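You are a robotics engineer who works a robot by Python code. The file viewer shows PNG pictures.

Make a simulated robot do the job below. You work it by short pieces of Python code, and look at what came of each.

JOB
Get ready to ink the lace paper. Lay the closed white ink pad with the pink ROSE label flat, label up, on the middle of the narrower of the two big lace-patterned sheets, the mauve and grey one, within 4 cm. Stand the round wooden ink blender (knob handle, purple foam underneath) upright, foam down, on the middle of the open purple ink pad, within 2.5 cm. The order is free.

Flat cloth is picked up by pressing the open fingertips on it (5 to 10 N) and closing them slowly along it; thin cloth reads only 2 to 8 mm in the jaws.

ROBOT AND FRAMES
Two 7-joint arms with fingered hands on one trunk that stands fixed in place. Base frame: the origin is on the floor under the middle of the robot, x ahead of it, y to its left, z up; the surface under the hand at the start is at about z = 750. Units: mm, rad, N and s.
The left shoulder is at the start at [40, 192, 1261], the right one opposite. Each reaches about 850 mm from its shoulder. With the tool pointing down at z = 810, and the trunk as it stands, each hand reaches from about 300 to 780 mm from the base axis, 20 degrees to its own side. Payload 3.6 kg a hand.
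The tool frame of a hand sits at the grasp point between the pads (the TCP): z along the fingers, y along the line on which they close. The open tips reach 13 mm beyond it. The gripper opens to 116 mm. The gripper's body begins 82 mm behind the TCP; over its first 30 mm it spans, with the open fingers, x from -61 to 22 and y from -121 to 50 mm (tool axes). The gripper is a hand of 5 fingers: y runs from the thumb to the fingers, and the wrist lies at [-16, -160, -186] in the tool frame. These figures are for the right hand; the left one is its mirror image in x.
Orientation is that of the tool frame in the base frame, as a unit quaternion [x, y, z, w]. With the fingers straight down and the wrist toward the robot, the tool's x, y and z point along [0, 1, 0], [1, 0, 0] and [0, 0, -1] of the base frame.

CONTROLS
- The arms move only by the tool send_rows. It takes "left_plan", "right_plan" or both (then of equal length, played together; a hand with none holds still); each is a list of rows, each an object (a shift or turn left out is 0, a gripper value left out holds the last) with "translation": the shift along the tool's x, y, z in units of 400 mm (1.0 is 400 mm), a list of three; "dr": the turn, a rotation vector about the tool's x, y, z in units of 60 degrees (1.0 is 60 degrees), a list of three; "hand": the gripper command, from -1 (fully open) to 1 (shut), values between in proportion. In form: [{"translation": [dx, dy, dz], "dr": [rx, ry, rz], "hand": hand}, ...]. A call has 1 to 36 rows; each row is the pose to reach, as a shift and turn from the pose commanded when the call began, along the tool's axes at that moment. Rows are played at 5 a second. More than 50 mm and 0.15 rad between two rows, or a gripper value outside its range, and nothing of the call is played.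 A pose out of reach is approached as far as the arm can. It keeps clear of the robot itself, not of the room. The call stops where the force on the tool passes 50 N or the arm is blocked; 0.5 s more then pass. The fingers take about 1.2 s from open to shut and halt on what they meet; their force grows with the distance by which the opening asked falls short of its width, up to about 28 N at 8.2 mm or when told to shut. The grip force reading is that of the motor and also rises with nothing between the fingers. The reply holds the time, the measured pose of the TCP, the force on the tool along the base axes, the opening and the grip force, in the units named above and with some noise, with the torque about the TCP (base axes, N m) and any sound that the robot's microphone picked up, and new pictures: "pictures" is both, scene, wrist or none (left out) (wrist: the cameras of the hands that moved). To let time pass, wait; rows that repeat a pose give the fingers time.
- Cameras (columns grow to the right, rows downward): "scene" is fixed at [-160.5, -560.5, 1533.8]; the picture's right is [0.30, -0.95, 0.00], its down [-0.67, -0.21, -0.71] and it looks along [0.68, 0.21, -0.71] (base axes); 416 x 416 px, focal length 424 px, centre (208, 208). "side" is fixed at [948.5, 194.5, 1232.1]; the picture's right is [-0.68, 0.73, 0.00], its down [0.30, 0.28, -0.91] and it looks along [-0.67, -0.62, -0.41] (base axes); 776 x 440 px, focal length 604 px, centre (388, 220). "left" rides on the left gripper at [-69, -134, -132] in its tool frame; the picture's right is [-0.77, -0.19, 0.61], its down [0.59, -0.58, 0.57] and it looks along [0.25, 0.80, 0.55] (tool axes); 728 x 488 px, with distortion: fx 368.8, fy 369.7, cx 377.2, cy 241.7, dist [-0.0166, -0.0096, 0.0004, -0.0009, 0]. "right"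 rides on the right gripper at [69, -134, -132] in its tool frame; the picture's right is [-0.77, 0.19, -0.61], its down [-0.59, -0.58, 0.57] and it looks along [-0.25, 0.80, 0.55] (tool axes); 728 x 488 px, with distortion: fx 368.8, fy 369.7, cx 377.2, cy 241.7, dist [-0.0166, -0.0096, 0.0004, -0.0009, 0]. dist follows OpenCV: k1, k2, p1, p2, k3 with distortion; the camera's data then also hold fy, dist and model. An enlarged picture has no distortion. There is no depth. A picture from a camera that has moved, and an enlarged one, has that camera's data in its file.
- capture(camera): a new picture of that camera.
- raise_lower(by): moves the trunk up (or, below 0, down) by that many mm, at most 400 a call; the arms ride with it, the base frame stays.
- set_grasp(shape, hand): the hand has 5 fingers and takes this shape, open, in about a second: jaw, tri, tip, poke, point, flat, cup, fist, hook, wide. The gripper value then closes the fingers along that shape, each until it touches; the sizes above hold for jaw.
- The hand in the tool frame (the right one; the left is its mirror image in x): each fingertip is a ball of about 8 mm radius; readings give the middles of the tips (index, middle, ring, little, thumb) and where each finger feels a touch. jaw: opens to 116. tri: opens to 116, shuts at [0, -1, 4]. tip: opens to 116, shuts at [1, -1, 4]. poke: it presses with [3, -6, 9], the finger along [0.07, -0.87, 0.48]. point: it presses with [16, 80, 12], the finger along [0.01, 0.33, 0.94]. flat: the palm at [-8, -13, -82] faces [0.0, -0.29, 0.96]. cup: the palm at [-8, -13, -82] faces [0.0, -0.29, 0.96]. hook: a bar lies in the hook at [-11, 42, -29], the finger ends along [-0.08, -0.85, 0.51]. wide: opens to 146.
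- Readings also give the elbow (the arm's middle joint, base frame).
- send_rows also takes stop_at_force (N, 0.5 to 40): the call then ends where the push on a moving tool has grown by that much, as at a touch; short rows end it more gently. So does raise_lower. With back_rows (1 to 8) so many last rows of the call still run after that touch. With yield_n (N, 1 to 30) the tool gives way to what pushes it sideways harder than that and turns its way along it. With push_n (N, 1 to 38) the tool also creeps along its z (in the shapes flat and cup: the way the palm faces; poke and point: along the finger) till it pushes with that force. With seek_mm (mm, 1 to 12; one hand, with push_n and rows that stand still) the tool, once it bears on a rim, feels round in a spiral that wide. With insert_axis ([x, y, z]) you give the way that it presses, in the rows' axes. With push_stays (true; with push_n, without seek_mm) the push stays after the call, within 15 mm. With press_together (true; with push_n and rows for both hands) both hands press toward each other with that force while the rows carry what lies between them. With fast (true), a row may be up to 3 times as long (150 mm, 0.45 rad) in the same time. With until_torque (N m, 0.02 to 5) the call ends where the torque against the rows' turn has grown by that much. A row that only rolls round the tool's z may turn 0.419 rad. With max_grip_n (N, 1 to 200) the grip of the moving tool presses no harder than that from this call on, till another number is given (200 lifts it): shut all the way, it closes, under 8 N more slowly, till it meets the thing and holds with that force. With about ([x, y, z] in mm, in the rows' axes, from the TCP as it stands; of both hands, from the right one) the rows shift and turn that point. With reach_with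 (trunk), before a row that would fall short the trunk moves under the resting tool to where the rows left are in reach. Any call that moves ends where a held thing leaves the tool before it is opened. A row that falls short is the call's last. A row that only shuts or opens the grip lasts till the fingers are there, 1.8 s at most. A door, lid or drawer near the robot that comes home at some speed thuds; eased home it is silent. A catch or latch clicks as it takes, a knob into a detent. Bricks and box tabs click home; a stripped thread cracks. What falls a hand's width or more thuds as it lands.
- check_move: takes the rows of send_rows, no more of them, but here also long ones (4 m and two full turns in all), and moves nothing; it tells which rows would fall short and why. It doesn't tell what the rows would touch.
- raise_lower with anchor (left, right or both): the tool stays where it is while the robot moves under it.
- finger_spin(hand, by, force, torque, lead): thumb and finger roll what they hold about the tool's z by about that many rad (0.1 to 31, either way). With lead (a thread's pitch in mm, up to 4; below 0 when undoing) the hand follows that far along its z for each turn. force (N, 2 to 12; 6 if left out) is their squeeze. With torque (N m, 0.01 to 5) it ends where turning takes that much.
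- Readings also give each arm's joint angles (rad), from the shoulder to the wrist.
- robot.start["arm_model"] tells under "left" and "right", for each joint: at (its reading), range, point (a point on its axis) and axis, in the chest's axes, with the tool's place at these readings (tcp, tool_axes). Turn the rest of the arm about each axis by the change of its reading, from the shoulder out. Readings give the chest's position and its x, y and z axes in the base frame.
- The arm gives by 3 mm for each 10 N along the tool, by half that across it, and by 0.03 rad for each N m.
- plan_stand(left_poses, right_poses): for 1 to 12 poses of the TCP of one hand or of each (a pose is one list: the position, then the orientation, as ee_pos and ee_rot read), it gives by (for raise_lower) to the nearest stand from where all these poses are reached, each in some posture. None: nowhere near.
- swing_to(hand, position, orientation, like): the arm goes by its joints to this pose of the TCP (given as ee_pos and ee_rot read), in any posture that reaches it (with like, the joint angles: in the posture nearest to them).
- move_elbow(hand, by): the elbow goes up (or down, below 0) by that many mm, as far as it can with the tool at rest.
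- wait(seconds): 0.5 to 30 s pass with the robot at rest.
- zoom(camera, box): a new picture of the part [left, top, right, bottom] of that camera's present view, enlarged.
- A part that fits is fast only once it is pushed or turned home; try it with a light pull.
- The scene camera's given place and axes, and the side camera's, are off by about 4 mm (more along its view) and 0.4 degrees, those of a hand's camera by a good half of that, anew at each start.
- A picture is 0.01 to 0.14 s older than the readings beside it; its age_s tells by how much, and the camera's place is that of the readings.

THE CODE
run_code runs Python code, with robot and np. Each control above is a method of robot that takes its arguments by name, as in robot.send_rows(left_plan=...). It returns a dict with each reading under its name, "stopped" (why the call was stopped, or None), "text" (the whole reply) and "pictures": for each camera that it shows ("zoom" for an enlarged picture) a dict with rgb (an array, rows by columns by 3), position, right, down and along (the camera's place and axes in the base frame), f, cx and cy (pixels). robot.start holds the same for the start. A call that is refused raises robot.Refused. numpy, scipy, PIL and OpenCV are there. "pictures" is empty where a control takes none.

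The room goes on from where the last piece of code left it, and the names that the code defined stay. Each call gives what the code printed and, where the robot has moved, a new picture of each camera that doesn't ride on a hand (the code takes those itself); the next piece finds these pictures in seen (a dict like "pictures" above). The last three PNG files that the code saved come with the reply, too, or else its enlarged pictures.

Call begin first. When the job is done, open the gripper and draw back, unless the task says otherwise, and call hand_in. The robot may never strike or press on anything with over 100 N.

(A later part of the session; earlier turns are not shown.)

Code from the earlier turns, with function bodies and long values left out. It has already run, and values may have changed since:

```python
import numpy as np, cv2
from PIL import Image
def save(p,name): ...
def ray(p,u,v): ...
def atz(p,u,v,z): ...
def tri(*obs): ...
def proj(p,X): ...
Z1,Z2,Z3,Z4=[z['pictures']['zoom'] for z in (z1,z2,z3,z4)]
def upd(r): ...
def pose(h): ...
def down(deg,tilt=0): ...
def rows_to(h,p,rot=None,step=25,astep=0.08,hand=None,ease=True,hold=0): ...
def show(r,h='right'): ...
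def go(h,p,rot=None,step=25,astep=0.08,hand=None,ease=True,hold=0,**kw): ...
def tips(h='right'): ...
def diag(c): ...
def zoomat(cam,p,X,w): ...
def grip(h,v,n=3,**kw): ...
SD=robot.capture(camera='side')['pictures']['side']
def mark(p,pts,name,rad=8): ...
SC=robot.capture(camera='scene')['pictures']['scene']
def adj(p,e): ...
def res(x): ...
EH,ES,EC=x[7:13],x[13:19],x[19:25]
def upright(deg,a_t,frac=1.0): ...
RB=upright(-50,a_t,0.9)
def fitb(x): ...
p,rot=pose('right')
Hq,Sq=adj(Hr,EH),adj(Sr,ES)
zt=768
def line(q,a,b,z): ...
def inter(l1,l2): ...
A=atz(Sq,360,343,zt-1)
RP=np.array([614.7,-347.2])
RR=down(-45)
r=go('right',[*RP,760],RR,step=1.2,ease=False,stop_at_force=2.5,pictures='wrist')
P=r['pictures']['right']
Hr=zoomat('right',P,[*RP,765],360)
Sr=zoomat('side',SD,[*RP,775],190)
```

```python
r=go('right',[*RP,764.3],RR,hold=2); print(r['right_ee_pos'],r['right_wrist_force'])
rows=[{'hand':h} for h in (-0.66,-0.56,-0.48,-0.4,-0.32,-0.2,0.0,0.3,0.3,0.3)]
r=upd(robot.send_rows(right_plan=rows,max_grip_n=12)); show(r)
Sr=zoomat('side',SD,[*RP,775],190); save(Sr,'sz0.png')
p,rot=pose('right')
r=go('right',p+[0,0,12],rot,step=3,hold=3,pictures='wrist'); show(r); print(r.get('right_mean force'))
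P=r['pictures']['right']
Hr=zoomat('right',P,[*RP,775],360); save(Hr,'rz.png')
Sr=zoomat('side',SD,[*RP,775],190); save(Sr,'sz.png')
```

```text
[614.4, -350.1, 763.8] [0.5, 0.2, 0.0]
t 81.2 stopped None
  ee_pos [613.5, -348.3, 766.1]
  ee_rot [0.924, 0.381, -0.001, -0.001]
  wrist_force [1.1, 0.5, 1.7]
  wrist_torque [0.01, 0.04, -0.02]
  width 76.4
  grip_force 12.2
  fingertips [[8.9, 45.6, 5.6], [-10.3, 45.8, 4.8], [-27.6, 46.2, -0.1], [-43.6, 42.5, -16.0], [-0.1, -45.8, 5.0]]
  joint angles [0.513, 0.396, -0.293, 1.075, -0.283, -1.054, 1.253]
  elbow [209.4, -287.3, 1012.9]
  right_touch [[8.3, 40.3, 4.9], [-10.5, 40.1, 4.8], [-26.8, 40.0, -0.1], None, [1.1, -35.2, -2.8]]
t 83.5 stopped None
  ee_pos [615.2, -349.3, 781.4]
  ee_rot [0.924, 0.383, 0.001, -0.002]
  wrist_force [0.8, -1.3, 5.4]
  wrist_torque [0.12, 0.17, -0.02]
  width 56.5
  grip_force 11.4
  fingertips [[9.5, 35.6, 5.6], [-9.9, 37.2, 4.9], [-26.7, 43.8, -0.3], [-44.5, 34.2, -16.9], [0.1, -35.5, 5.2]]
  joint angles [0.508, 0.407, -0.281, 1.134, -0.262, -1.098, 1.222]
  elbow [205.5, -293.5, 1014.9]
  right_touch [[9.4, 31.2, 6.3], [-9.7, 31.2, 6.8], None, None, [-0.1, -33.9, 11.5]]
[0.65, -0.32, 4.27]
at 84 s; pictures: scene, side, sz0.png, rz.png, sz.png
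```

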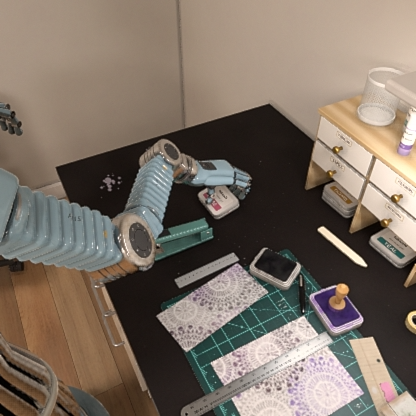

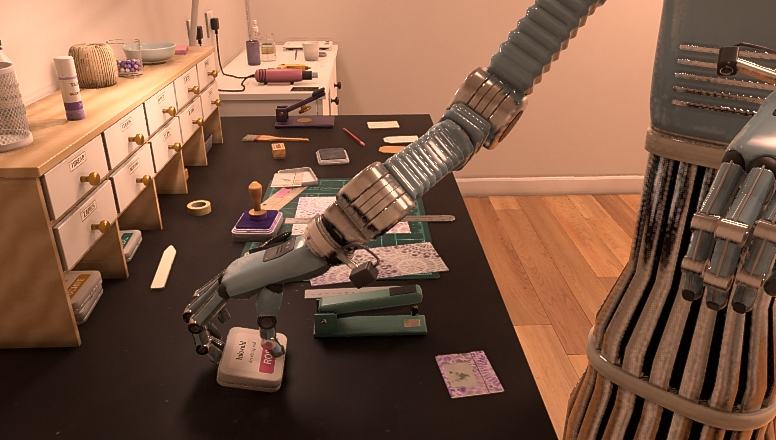

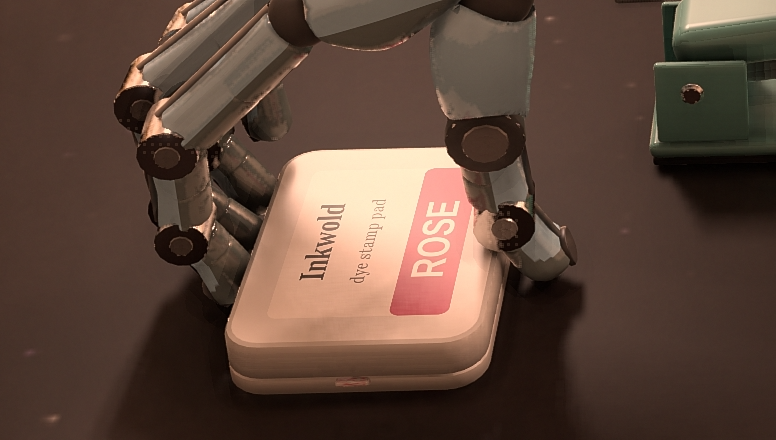

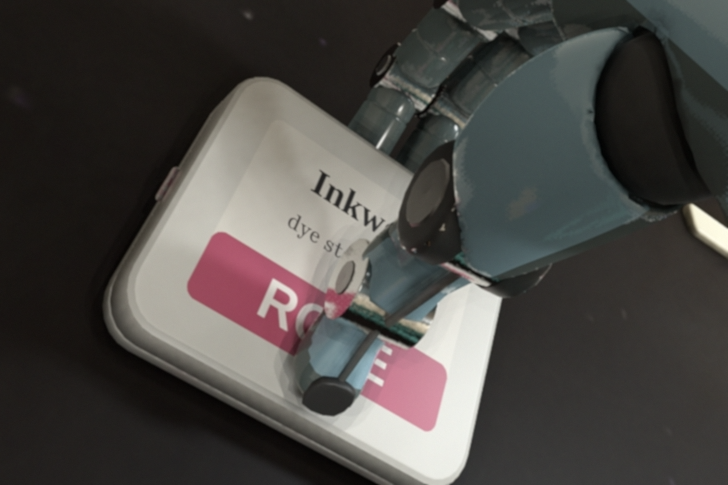

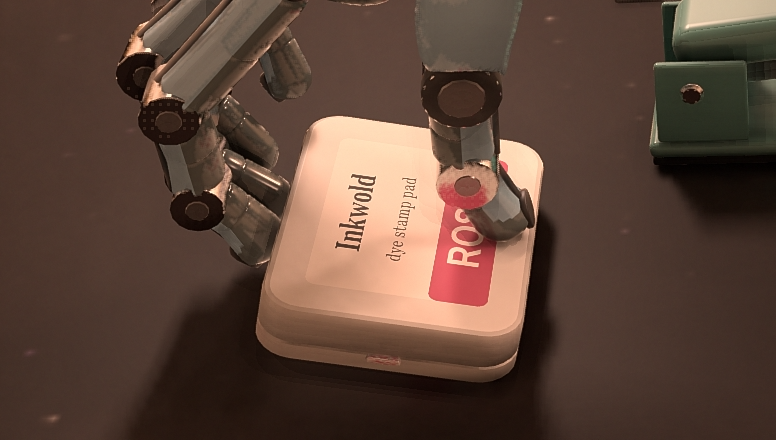

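```python
n=10
rows=[{'dr':[float(np.radians(8.5)*i/n/np.radians(60)),0,0]} for i in range(1,n+1)]
r=upd(robot.send_rows(right_plan=rows,about=[0,-44,31],stop_at_force=6)); show(r)
Sr=zoomat('side',SD,[*RP,775],190); save(Sr,'sz0.png')
```

```text
t 85.9 stopped None
  ee_pos [618.8, -353.0, 775.3]
  ee_rot [0.921, 0.381, -0.027, -0.071]
  wrist_force [0.2, -1.5, 9.2]
  wrist_torque [0.29, 0.3, -0.02]
  width 49.1
  grip_force 12.2
  fingertips [[8.7, 30.3, 4.1], [-8.5, 33.2, 4.2], [-27.3, 43.0, 0.7], [-43.4, 30.1, -15.7], [-1.1, -32.0, 5.0]]
  joint angles [0.586, 0.424, -0.227, 1.023, -0.072, -1.107, 1.077]
  elbow [229.3, -294.7, 1032.8]
  right_touch [[9.3, 26.2, 6.6], [-10.7, 27.5, 6.6], None, None, [-1.4, -30.8, 10.5]]
at 86 s; pictures: scene, side, sz0.png
```

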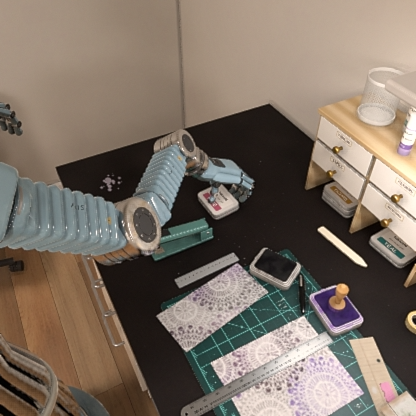

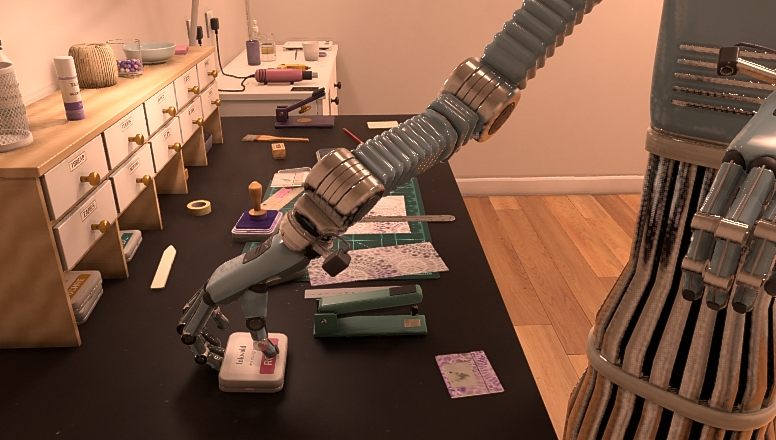

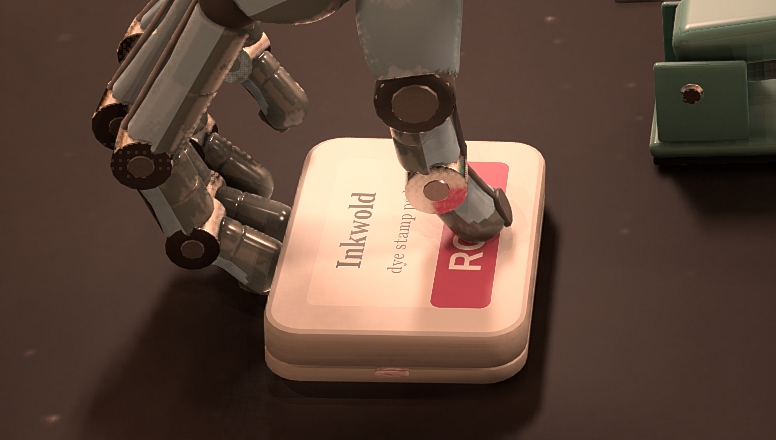

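```python
p,rot=pose('right'); up=rot.inv().apply([0,0,1.])
hs=[0.2,0.14,0.08,0.02,-0.04,-0.1,-0.16,-0.22,-0.28,-0.34]
rows=[{'translation':list(map(float,up*(1+i*1.0)/400)),'hand':h} for i,h in enumerate(hs)]
r=upd(robot.send_rows(right_plan=rows)); show(r)
p,rot=pose('right')
r=go('right',p+[0,0,70],down(-45),step=12); show(r)
ims=[]
for shape in ('jaw','tip','wide'):
    r=upd(robot.set_grasp(shape=shape,hand='right')); W=146 if shape=='wide' else 116
    row=[]
    for w in (98,76):
        r=grip('right',1-2*w/W); p,_=pose('right')
        z=zoomat('side',SD,p+[0,0,15],230); row.append(z['rgb'][:,130:650]); print(shape,w,r['right_width'],r['right_fingertips'])
    ims.append(np.hstack(row))
Image.fromarray(np.vstack(ims)).save('shapes.png')
```

```text
t 88.3 stopped None
  ee_pos [617.2, -351.2, 779.9]
  ee_rot [0.922, 0.381, -0.027, -0.068]
  wrist_force [0.5, 0.5, 0.0]
  wrist_torque [0.02, 0.01, 0.0]
  width 77.6
  grip_force 0.1
  fingertips [[8.6, 46.2, 4.8], [-9.0, 46.1, 5.0], [-27.4, 47.7, -1.1], [-44.2, 50.9, -16.3], [-1.0, -46.8, 5.0]]
  joint angles [0.574, 0.428, -0.227, 1.061, -0.077, -1.129, 1.079]
  elbow [224.4, -297.0, 1030.3]
t 90.3 stopped None
  ee_pos [616.7, -351.5, 850.1]
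  ee_rot [0.924, 0.381, -0.002, -0.002]
  wrist_force [0.0, 0.8, -0.9]
  wrist_torque [0.01, -0.01, -0.01]
  width 77.7
  grip_force 0.1
  fingertips [[8.6, 46.2, 4.8], [-9.0, 46.1, 5.0], [-27.4, 47.7, -1.1], [-44.2, 50.9, -16.3], [-1.0, -46.8, 5.0]]
  joint angles [0.517, 0.459, -0.232, 1.346, -0.185, -1.29, 1.1]
  elbow [213.8, -309.6, 1024.0]
jaw 98 97.9 [[8.2, 56.0, 4.4], [-10.7, 55.7, 4.7], [-26.7, 57.8, 0.0], [-44.0, 61.2, -16.9], [-0.7, -56.8, 6.2]]
jaw 76 76.9 [[9.0, 46.4, 3.7], [-9.9, 45.9, 4.7], [-27.2, 47.2, -0.9], [-44.3, 48.7, -16.4], [0.1, -46.8, 4.7]]
tip 98 98.7 [[-0.6, 57.3, 5.0], [-9.5, -21.3, -41.1], [-24.8, -26.3, -49.5], [-35.8, -28.5, -60.0], [0.1, -58.5, 5.6]]
tip 76 73.6 [[-0.4, 45.4, 4.1], [-9.0, -19.8, -41.5], [-26.6, -27.1, -51.1], [-37.6, -29.5, -59.9], [0.5, -44.9, 4.9]]
wide 98 98.4 [[9.5, 57.2, 3.8], [-10.5, 56.6, 4.9], [-27.9, 57.9, -0.5], [-44.4, 59.6, -16.1], [0.0, -58.3, 6.3]]
wide 76 76.9 [[8.9, 46.2, 5.0], [-9.5, 46.0, 5.2], [-27.4, 47.2, -0.2], [-42.9, 48.6, -17.1], [-0.8, -47.7, 5.0]]
at 102 s; pictures: scene, side, shapes.png
```

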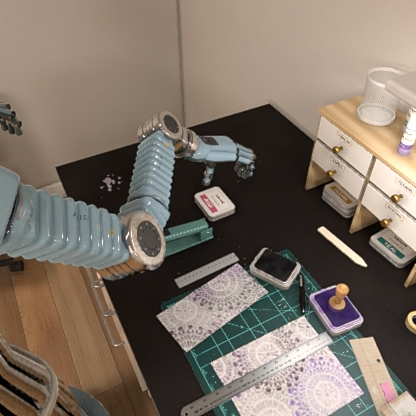

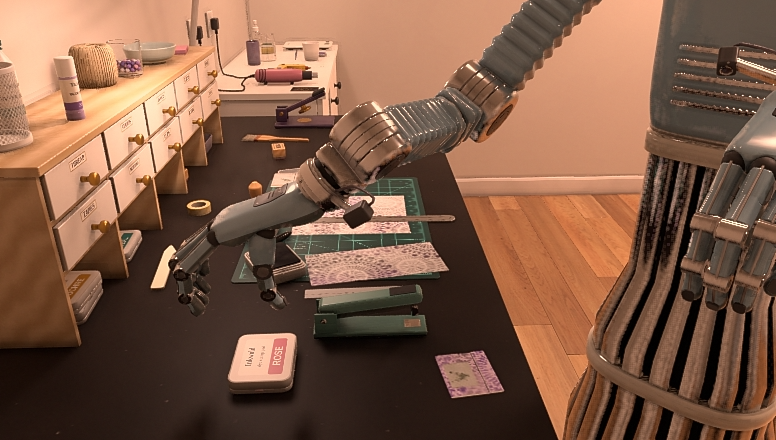

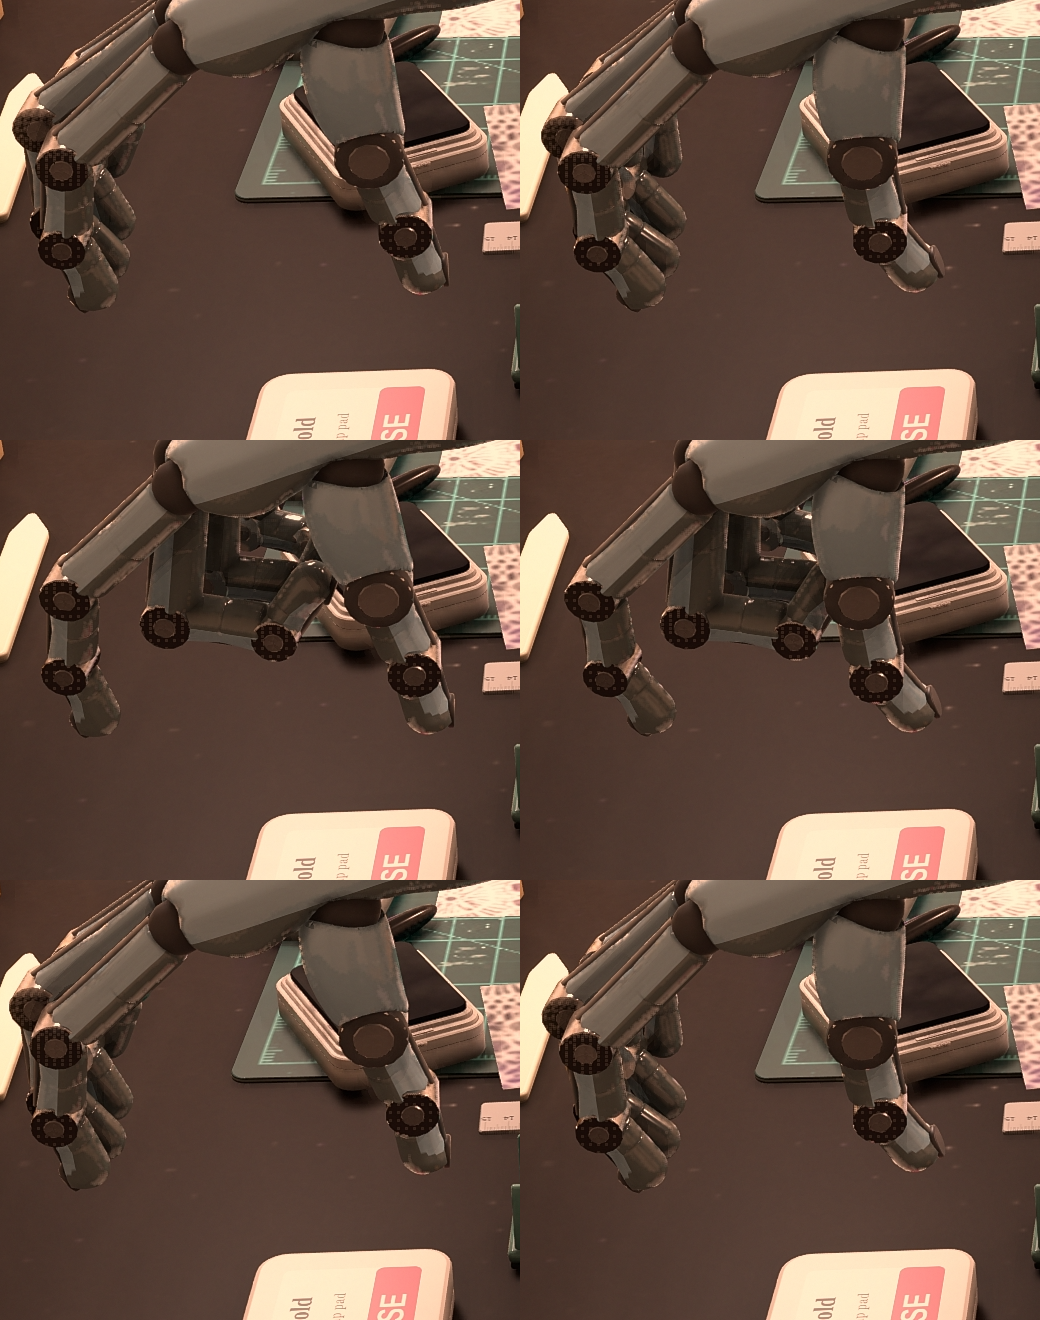

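```python
r=grip('right',1-2*126/146)
r=go('right',[595,-345,870],down(0),hold=2)
for a in (35,40,45):
    print(a,robot.check_move(right_plan=rows_to('right',[605,-338,765],down(a)))['text'][:200])
r=go('right',[625,-355,860],down(40),hold=2,pictures='wrist'); show(r)
P=r['pictures']['right']
Hr=zoomat('right',P,[605,-338,765],300); save(Hr,'rz.png')
Sr=zoomat('side',SD,[605,-338,765],150); save(Sr,'sz.png')
```

```text
35 every row is in reach
right fingertips at the last pose, as now bent (base frame): [[658.0, -289.0, 763.0], [669.0, -304.0, 763.0], [679.0, -319.0, 768.0], [687.0, -333.0, 787.0], [546.0, -379.0, 763.
40 every row is in reach
right fingertips at the last pose, as now bent (base frame): [[653.0, -285.0, 763.0], [665.0, -299.0, 763.0], [677.0, -313.0, 768.0], [686.0, -326.0, 787.0], [550.0, -384.0, 763.
45 right hand would fall short: row 14, 15 (row 14: the arm is stretched; short by 6.0 mm and 0.052 rad; the last pose is in reach with the trunk moved by -100.0 mm; with reach_with the robot looks for a
t 110.7 stopped None
  ee_pos [626.3, -353.3, 860.5]
  ee_rot [0.422, 0.906, 0.003, -0.001]
  wrist_force [-0.5, -0.7, 0.1]
  wrist_torque [0.02, -0.02, 0.02]
  width 126.0
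  grip_force 0.1
  fingertips [[8.8, 70.9, 2.4], [-10.1, 71.2, 1.2], [-28.4, 70.9, -2.8], [-43.8, 68.3, -21.7], [-0.3, -72.1, 2.4]]
  joint angles [0.726, 0.801, -0.349, 0.684, 1.728, -0.99, -1.255]
  elbow [244.7, -380.4, 1117.3]
at 111 s; pictures: scene, side, rz.png, sz.png
```

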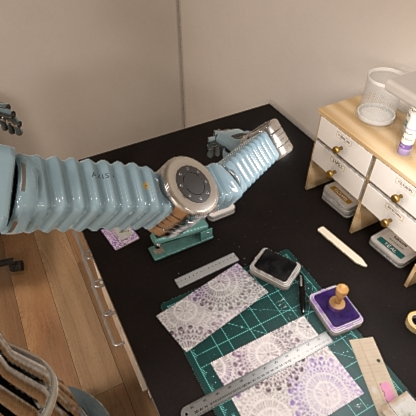

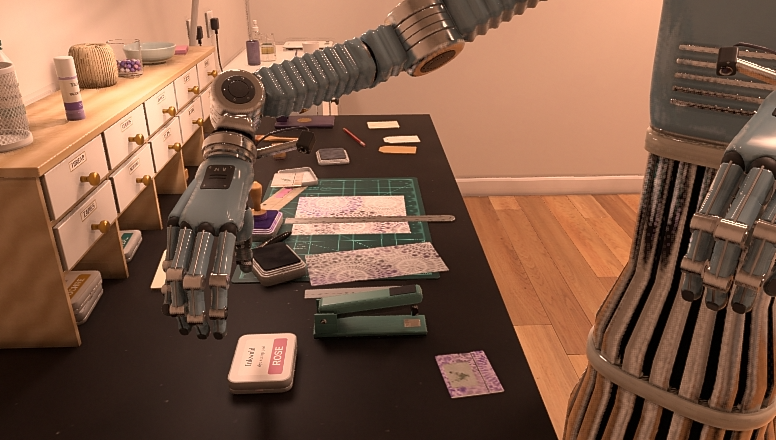

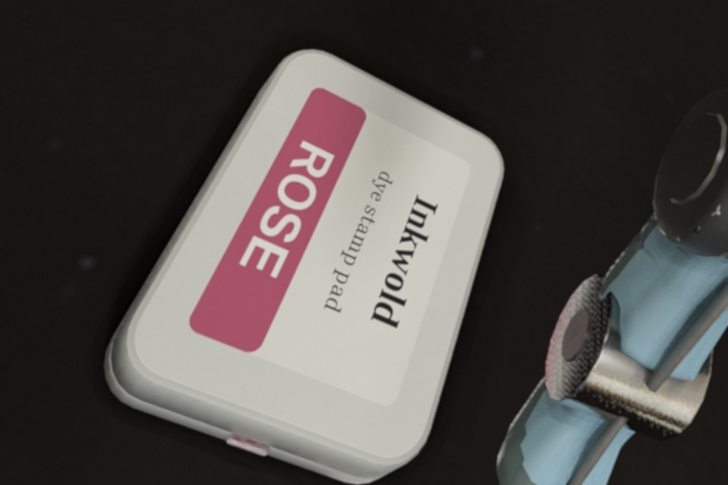

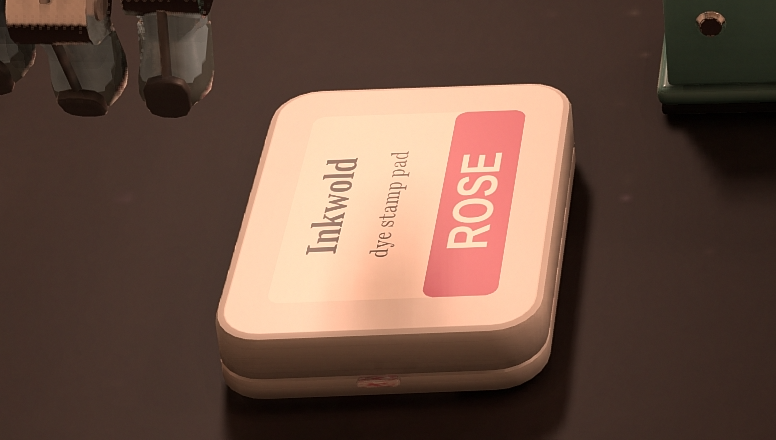

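```python
Hq,Sq=adj(Hr,EH),adj(Sr,ES)
for q,E in ((Sq,[((310,91),(540,84)),((572,106),(548,310)),((512,330),(248,339)),((217,315),(274,114))]),(Hq,[((325,51),(488,133)),((504,175),(428,432)),((385,458),(150,385)),((130,345),(280,70))])):
    ls=[line(q,*e,769) for e in E]; cs=np.array([inter(ls[i],ls[(i+1)%4]) for i in range(4)])
    print(cs,cs.mean(0),[round(np.linalg.norm(cs[i]-cs[(i+1)%4]),1) for i in range(4)],[round(np.degrees(np.arctan2(*(l[1]-l[0])[::-1])),1) for l in ls])
r=upd(robot.raise_lower(by=-80,anchor='right')); print(r['text'])
print(robot.check_move(right_plan=rows_to('right',[605,-338,762],down(47)))['text'][:200])
```

```text
[[ 541.8 -343.7]
 [ 607.6 -273.7]
 [ 661.7 -326. ]
 [ 595.1 -395.2]] [ 601.6 -334.7] [np.float64(96.0), np.float64(75.2), np.float64(96.0), np.float64(74.1)] [np.float64(136.0), np.float64(46.7), np.float64(-44.0), np.float64(-133.9)]
[[ 663.6 -324.8]
 [ 596.8 -393.3]
 [ 543.3 -346.2]
 [ 608.6 -274.4]] [ 603.  -334.7] [np.float64(95.7), np.float64(71.3), np.float64(97.0), np.float64(74.6)] [np.float64(-42.5), np.float64(-134.3), np.float64(138.6), np.float64(47.7)]
clock: 112.5
left_ee_pos: [410.1, 98.5, 887.5]
left_ee_rot: [0.708, 0.706, -0.015, -0.019]
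left_wrist_force: [-0.4, 0.0, -0.5]
left_wrist_torque: [-0.03, 0.01, 0.0]
left_width: 115.9
left_grip_force: 0.1
left_shape: jaw
left_fingertips: [[-8.7, 65.8, 4.8], [9.8, 65.5, 5.0], [28.8, 66.4, -0.6], [43.6, 66.5, -19.7], [0.1, -67.1, 4.6]]
left_joint angles: [0.068, -0.061, -0.309, 2.508, -0.284, -1.714, 0.138]
left_elbow: [67.3, 162.1, 866.1]
right_ee_pos: [624.4, -354.9, 861.5]
right_ee_rot: [0.423, 0.906, 0.002, -0.001]
right_wrist_force: [0.7, 0.9, -0.9]
right_wrist_torque: [0.04, -0.04, 0.01]
right_width: 126.0
right_grip_force: 0.0
right_shape: wide
right_fingertips: [[8.8, 70.9, 2.4], [-10.1, 71.2, 1.2], [-28.4, 70.9, -2.8], [-43.8, 68.3, -21.7], [-0.3, -72.1, 2.4]]
right_joint angles: [0.686, 1.009, -0.363, 1.059, 1.735, -0.998, -0.955]
right_elbow: [227.7, -430.0, 1062.3]
trunk travel left (down, up): [-374.0, 389.0]
chest position: [28.6, 0.3, 1182.9]
chest axes: [[0.9954, 0.0, -0.0961], [0.0, 1.0, 0.0003], [0.0961, -0.0002, 0.9954]]
every row is in reach
right fingertips at the last pose, as now bent (base frame): [[647.0, -279.0, 759.0], [661.0, -292.0, 759.0], [674.0, -305.0, 764.0], [684.0, -317.0, 783.0], [556.0, -390.0, 759.
at 112 s; pictures: scene, side
```

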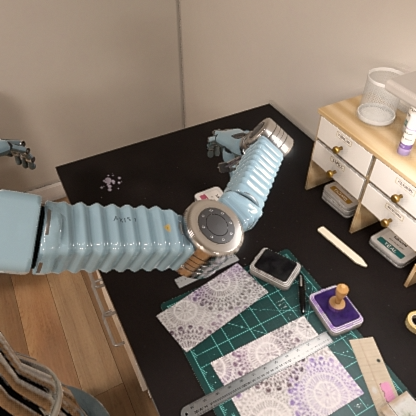

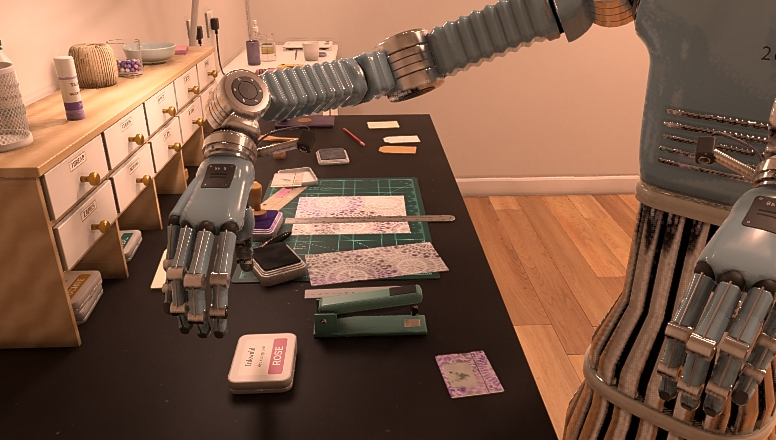

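```python
RP=np.array([600.6,-333.0]); RR=down(46.5)
r=go('right',[*RP,815],RR,hold=2,hand=1-2*120/146); print(r['right_ee_pos'],r['right_width'])
r=go('right',[*RP,780],RR,step=10,hold=2,stop_at_force=4); print(r['right_ee_pos'],r['stopped'])
r=go('right',[*RP,765.5],RR,step=3,hold=2,stop_at_force=3,pictures='wrist'); show(r)
print(tips())
P=r['pictures']['right']
Hr=zoomat('right',P,[*RP,765],400); save(Hr,'rz.png')
Sr=zoomat('side',SD,[*RP,775],190); save(Sr,'sz.png')
Cr=zoomat('scene',SC,[*RP,775],90); save(Cr,'cz.png')
```

```text
[600.5, -332.7, 813.5] 122.3
[601.3, -333.3, 781.1] None
t 118.2 stopped None
  ee_pos [600.9, -332.3, 765.8]
  ee_rot [0.37, 0.929, 0.0, 0.0]
  wrist_force [0.1, -0.1, -0.4]
  wrist_torque [-0.01, -0.02, 0.01]
  width 121.5
  grip_force 0.1
  fingertips [[9.0, 66.4, 4.3], [-9.7, 68.0, 3.3], [-27.7, 69.4, -1.7], [-43.9, 65.6, -19.7], [0.4, -68.1, 4.1]]
  joint angles [0.625, 0.852, -0.346, 0.899, 1.759, -0.995, -1.26]
  elbow [226.1, -400.0, 1016.6]
[[ 640.  -277.9  761.5]
 [ 654.7 -289.6  762.5]
 [ 668.7 -300.9  767.5]
 [ 677.9 -314.8  785.5]
 [ 553.8 -381.5  761.7]]
at 118 s; pictures: scene, side, rz.png, sz.png, cz.png
```

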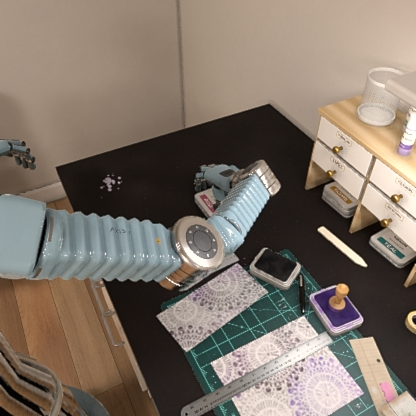

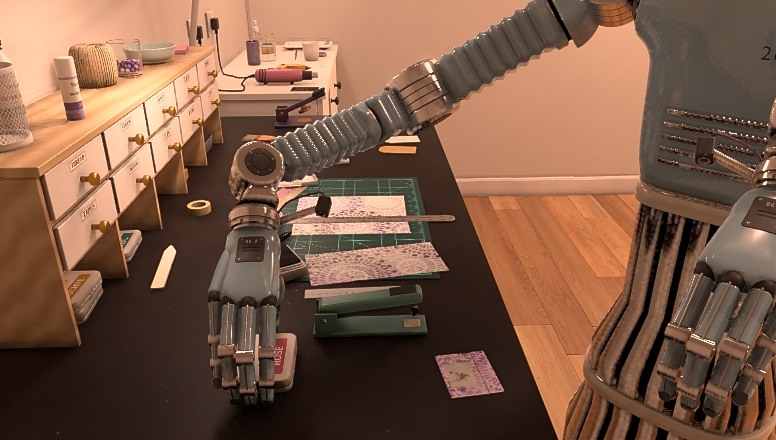

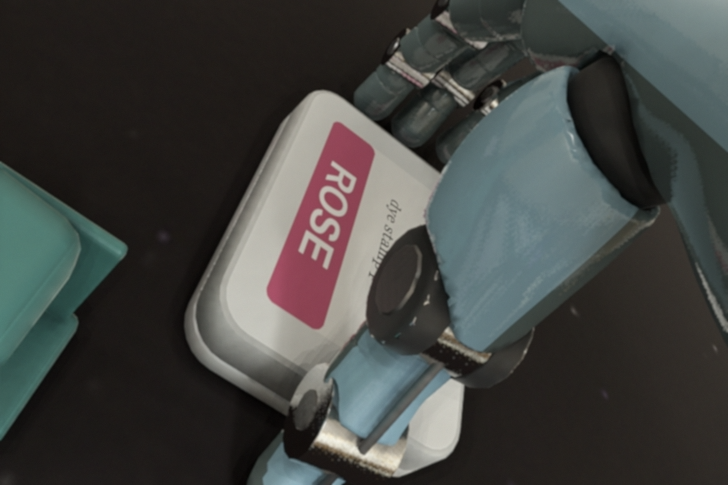

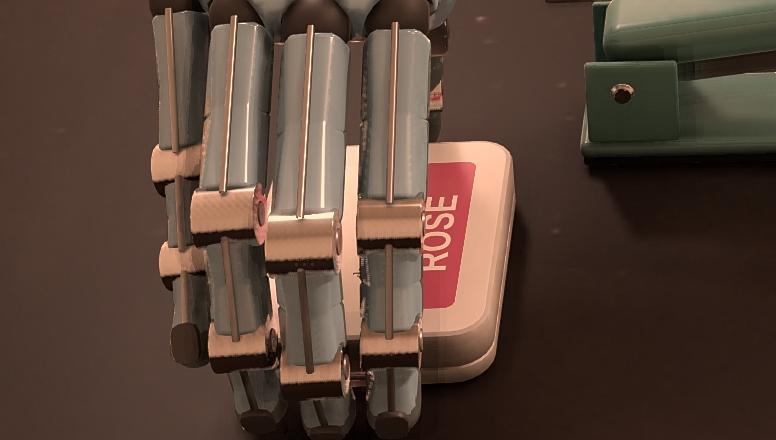

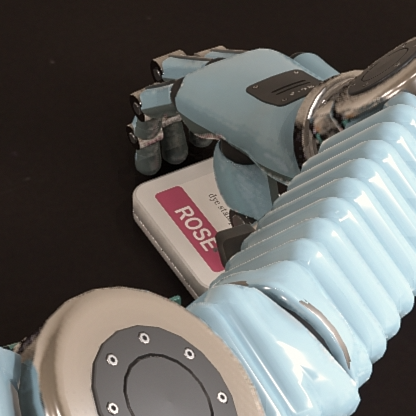

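```python
p,rot=pose('right'); dn=rot.inv().apply([0,0,-1.])
ws=[116,112,108,104,101,98,95,92,91,91,91]
rows=[{'translation':list(map(float,dn*min(2.0,0.7*(i+1))/400)),'hand':1-2*w/146} for i,w in enumerate(ws)]
r=upd(robot.send_rows(right_plan=rows,max_grip_n=9,pictures='wrist')); show(r); print(r.get('right_mean force'))
P=r['pictures']['right']
Hr=zoomat('right',P,[*RP,765],400); save(Hr,'rz.png')
```

```text
t 121.8 stopped None
  ee_pos [600.1, -333.2, 766.8]
  ee_rot [0.37, 0.929, -0.002, -0.001]
  wrist_force [-0.6, -0.8, 3.6]
  wrist_torque [-0.16, 0.14, 0.0]
  width 97.0
  grip_force 8.7
  fingertips [[8.4, 56.3, 4.6], [-9.3, 55.3, 4.5], [-28.5, 54.8, 0.3], [-42.9, 54.4, -16.0], [0.2, -57.2, 4.8]]
  joint angles [0.627, 0.85, -0.349, 0.897, 1.756, -0.995, -1.257]
  elbow [228.3, -399.5, 1018.8]
  right_touch [[9.0, 49.6, 5.2], [-9.6, 49.8, 4.6], [-26.5, 48.9, 0.1], None, [0.9, -47.2, -4.6]]
[-0.38, -0.4, 2.93]
at 122 s; pictures: scene, side, rz.png
```

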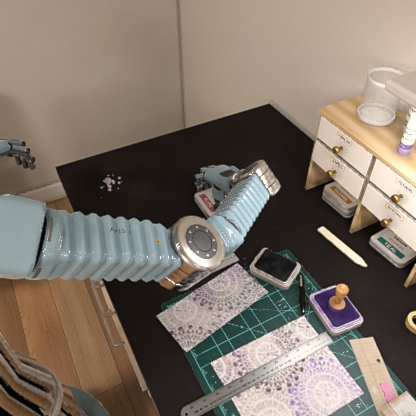

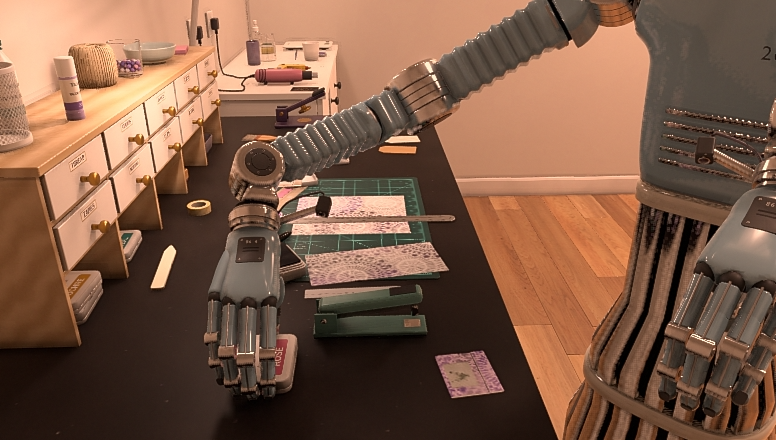

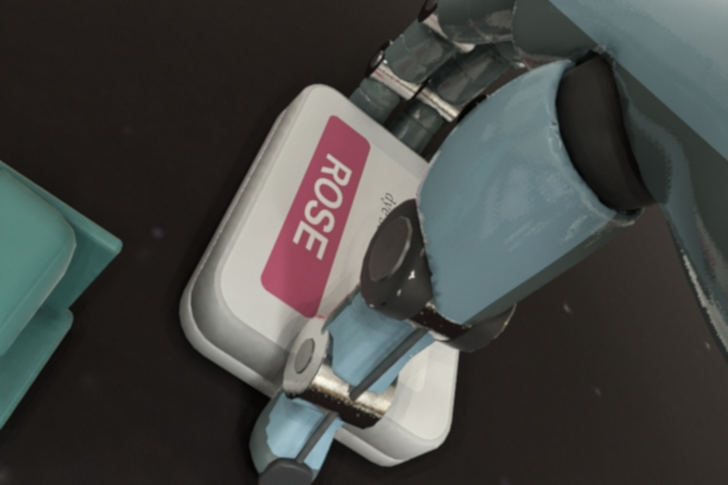

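```python
def lift(h,dz,n,hold=3,**kw):
    p,rot=pose(h); up=rot.inv().apply([0,0,1.])
    rows=[{'translation':list(map(float,up*dz*min(i,n)/n/400))} for i in range(1,n+hold+1)]
    return upd(robot.send_rows(**{h+'_plan':rows},**kw))
for k in range(3):
    r=lift('right',3.5,3); print(r['stopped'],r['right_ee_pos'],r.get('right_mean force'),r['right_width'],r['right_grip_force'],r.get('right_touch'))
    if r['right_width']<94: break
P=robot.capture(camera='right')['pictures']['right']
Hr=zoomat('right',P,[*RP,772],400); save(Hr,'rz.png')
Sr=zoomat('side',SD,[*RP,775],190); save(Sr,'sz.png')
```

```text
None [600.0, -332.2, 765.5] [-0.42, -0.5, -0.04] 97.0 8.7 [[9.6, 50.1, 4.9], [-10.2, 49.3, 4.4], [-27.3, 49.1, 0.2], None, [1.1, -47.0, -1.8]]
None [600.5, -331.8, 768.8] [-0.45, 0.21, -0.39] 97.0 8.9 [[8.8, 49.9, 6.6], [-9.7, 49.5, 5.3], [-27.0, 48.8, 0.5], None, [-0.5, -48.7, 0.7]]
None [600.5, -332.0, 772.9] [-0.18, -0.08, -0.33] 96.2 9.0 [[9.2, 49.9, 5.9], [-10.0, 49.7, 6.0], [-27.0, 48.2, -0.5], None, [0.2, -47.5, 5.2]]
at 126 s; pictures: scene, side, rz.png, sz.png
```

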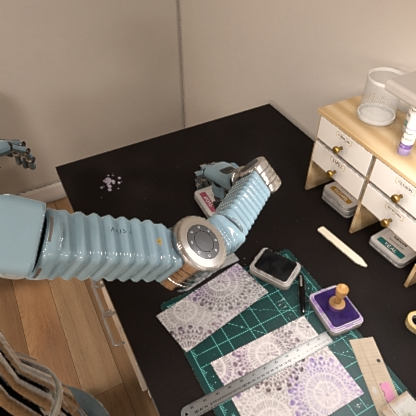

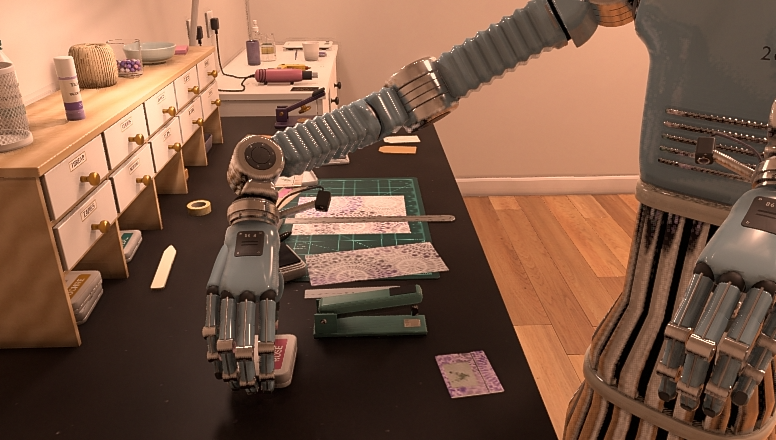

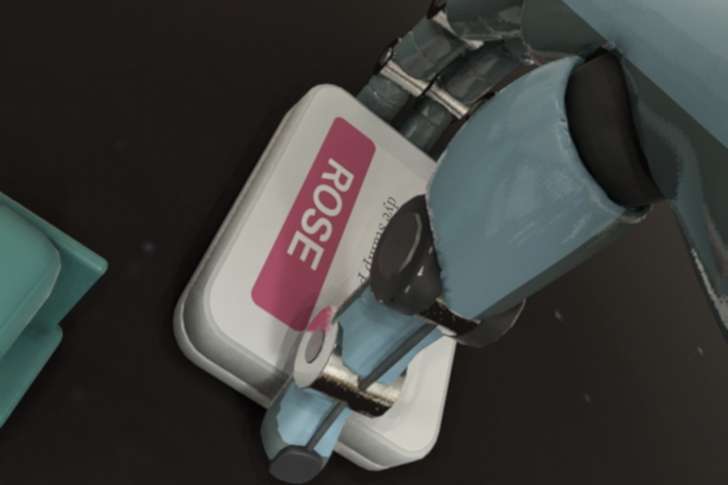

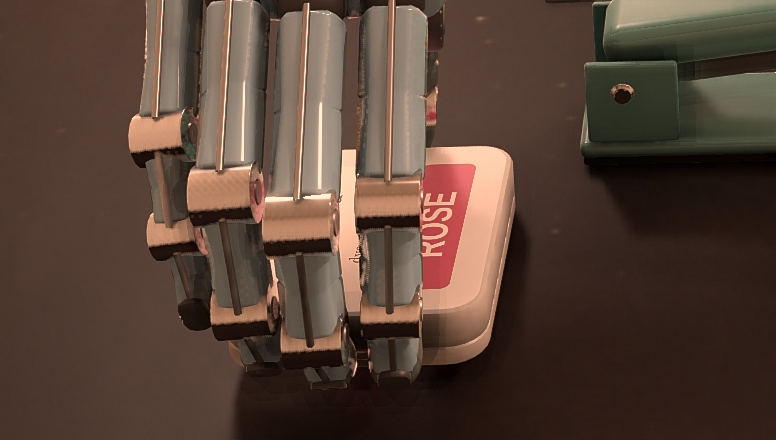

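```python
S0=zoomat('side',SD,[620,-310,765],130)
for k in range(3):
    r=upd(robot.wait(seconds=2)); print(r['right_ee_pos'],r.get('right_mean force'),r['right_width'],r['right_grip_force'],r.get('right_touch'),r['right_fingertips'])
S1=zoomat('side',SD,[620,-310,765],130)
Image.fromarray(np.vstack([S0['rgb'],S1['rgb']])).save('cmp.png')
```

```text
[601.0, -333.0, 774.3] [0.09, 0.13, 0.29] 93.0 8.4 [[8.0, 49.3, 5.6], [-10.1, 48.7, 4.9], [-27.5, 48.4, 0.3], None, [0.4, -49.1, 5.9]] [[7.9, 53.7, 5.1], [-9.6, 55.0, 3.3], [-28.0, 53.7, -0.3], [-43.0, 52.9, -15.7], [0.2, -55.4, 4.3]]
[601.0, -332.7, 774.2] [0.41, 0.02, 1.98] 93.7 9.1 [[9.3, 48.5, 6.2], [-9.8, 47.8, 5.2], [-26.6, 47.4, -0.1], None, [0.2, -48.3, 6.3]] [[7.9, 53.7, 5.1], [-9.6, 55.0, 3.3], [-28.2, 54.1, 0.0], [-43.5, 52.4, -15.7], [0.2, -55.4, 4.3]]
[601.0, -332.7, 774.4] [0.4, 0.19, 2.52] 93.2 7.2 [[8.0, 49.7, 6.4], [-10.3, 48.8, 5.9], [-26.7, 47.5, 0.1], None, [0.3, -48.9, 7.0]] [[7.9, 53.7, 5.1], [-9.6, 55.0, 3.3], [-28.2, 54.1, 0.0], [-43.5, 52.4, -15.7], [0.2, -55.4, 4.3]]
at 132 s; pictures: scene, side, cmp.png
```

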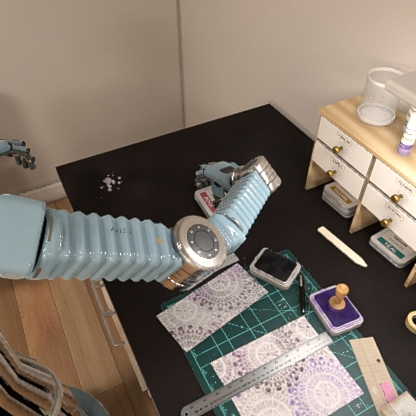

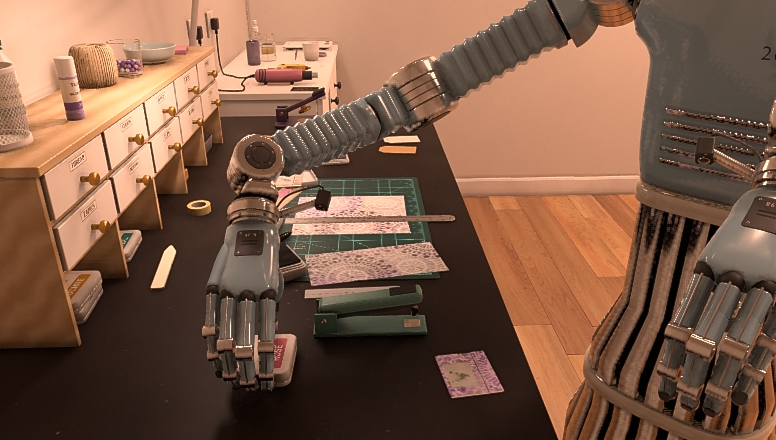

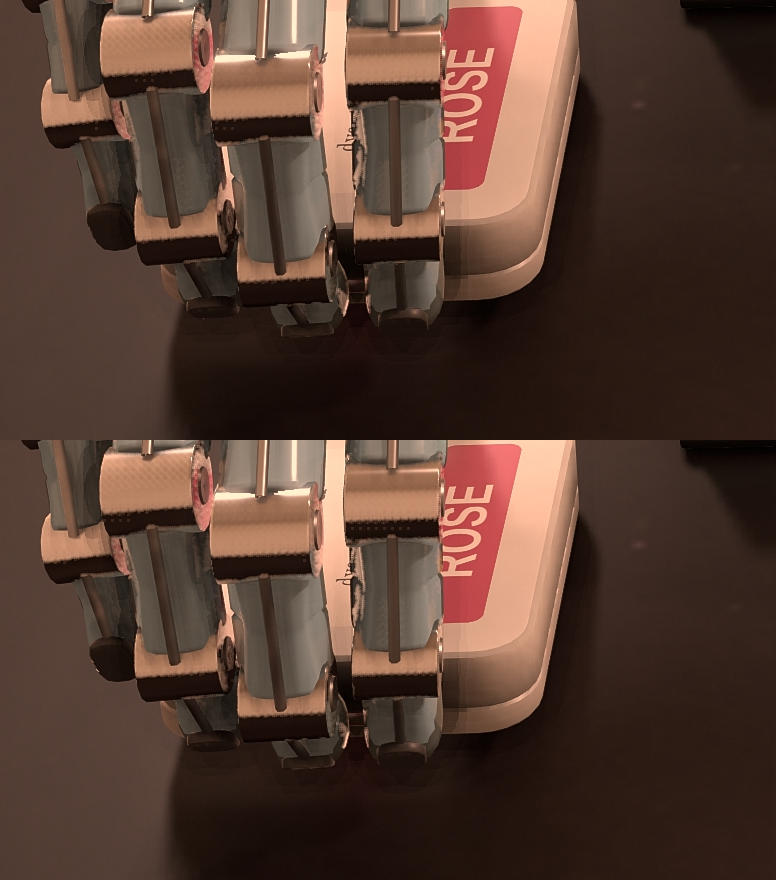

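```python
p,rot=pose('right'); dn=rot.inv().apply([0,0,-1.])
seq=[(1,94),(2,95),(3,95.5),(4,96),(5,96),(6,96),(7,97),(7.5,100),(7.5,104),(7.5,110),(7.5,118),(7.5,120)]
rows=[{'translation':list(map(float,dn*d/400)),'hand':1-2*w/146} for d,w in seq]
r=upd(robot.send_rows(right_plan=rows)); show(r)
r=lift('right',70,6,hold=0)
r=go('right',[590,-330,850],down(-42),hold=1); show(r)
ims=[]
for shape,ws in (('wide',(110,104,101,98,94,88)),('jaw',(110,104,101,98,94,88)),('tri',(110,104,101,98,94,88))):
    r=upd(robot.set_grasp(shape=shape,hand='right')); W=146 if shape=='wide' else 116
    row=[]
    for w in ws:
        r=grip('right',1-2*w/W,n=2); t=tips()[4]
        z=zoomat('side',SD,t+[0,0,20],130); u,v=proj(adj(z,ES),t)
        im=np.ascontiguousarray(z['rgb']).copy(); im=np.clip(im*1.5,0,255).astype(np.uint8)
        a=proj(adj(z,ES),t+[0,0,50]); cv2.line(im,(int(u),int(v)),(int(a[0]),int(a[1])),(0,255,0),1)
        cv2.putText(im,f"{shape} {r['right_width']}",(280,25),0,0.7,(255,255,0),2)
        row.append(im[:,270:490])
    ims.append(np.hstack(row))
Image.fromarray(np.vstack(ims)).save('shapes.png')
```

```text
t 135.4 stopped None
  ee_pos [600.3, -333.1, 766.0]
  ee_rot [0.37, 0.929, 0.0, 0.0]
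  wrist_force [-0.1, 0.0, 0.2]
  wrist_torque [0.01, 0.03, -0.02]
  width 122.0
  grip_force 0.1
  fingertips [[7.8, 68.4, 3.1], [-10.2, 68.6, 3.1], [-28.1, 67.1, -1.7], [-43.1, 64.2, -17.3], [0.7, -68.9, 2.5]]
  joint angles [0.623, 0.85, -0.34, 0.901, 1.756, -0.997, -1.258]
  elbow [222.6, -400.7, 1015.1]
t 143.0 stopped None
  ee_pos [589.0, -328.8, 849.1]
  ee_rot [0.912, 0.409, 0.0, -0.002]
  wrist_force [-0.1, 0.0, 0.0]
  wrist_torque [0.0, 0.02, -0.03]
  width 122.2
  grip_force 0.1
  fingertips [[7.8, 68.4, 3.1], [-10.2, 68.6, 3.1], [-28.1, 67.1, -1.7], [-43.1, 64.2, -17.3], [-0.9, -69.4, 3.8]]
  joint angles [0.532, 0.703, -0.356, 1.766, 0.04, -1.578, 1.178]
  elbow [211.7, -369.2, 974.0]
at 164 s; pictures: scene, side, shapes.png
```

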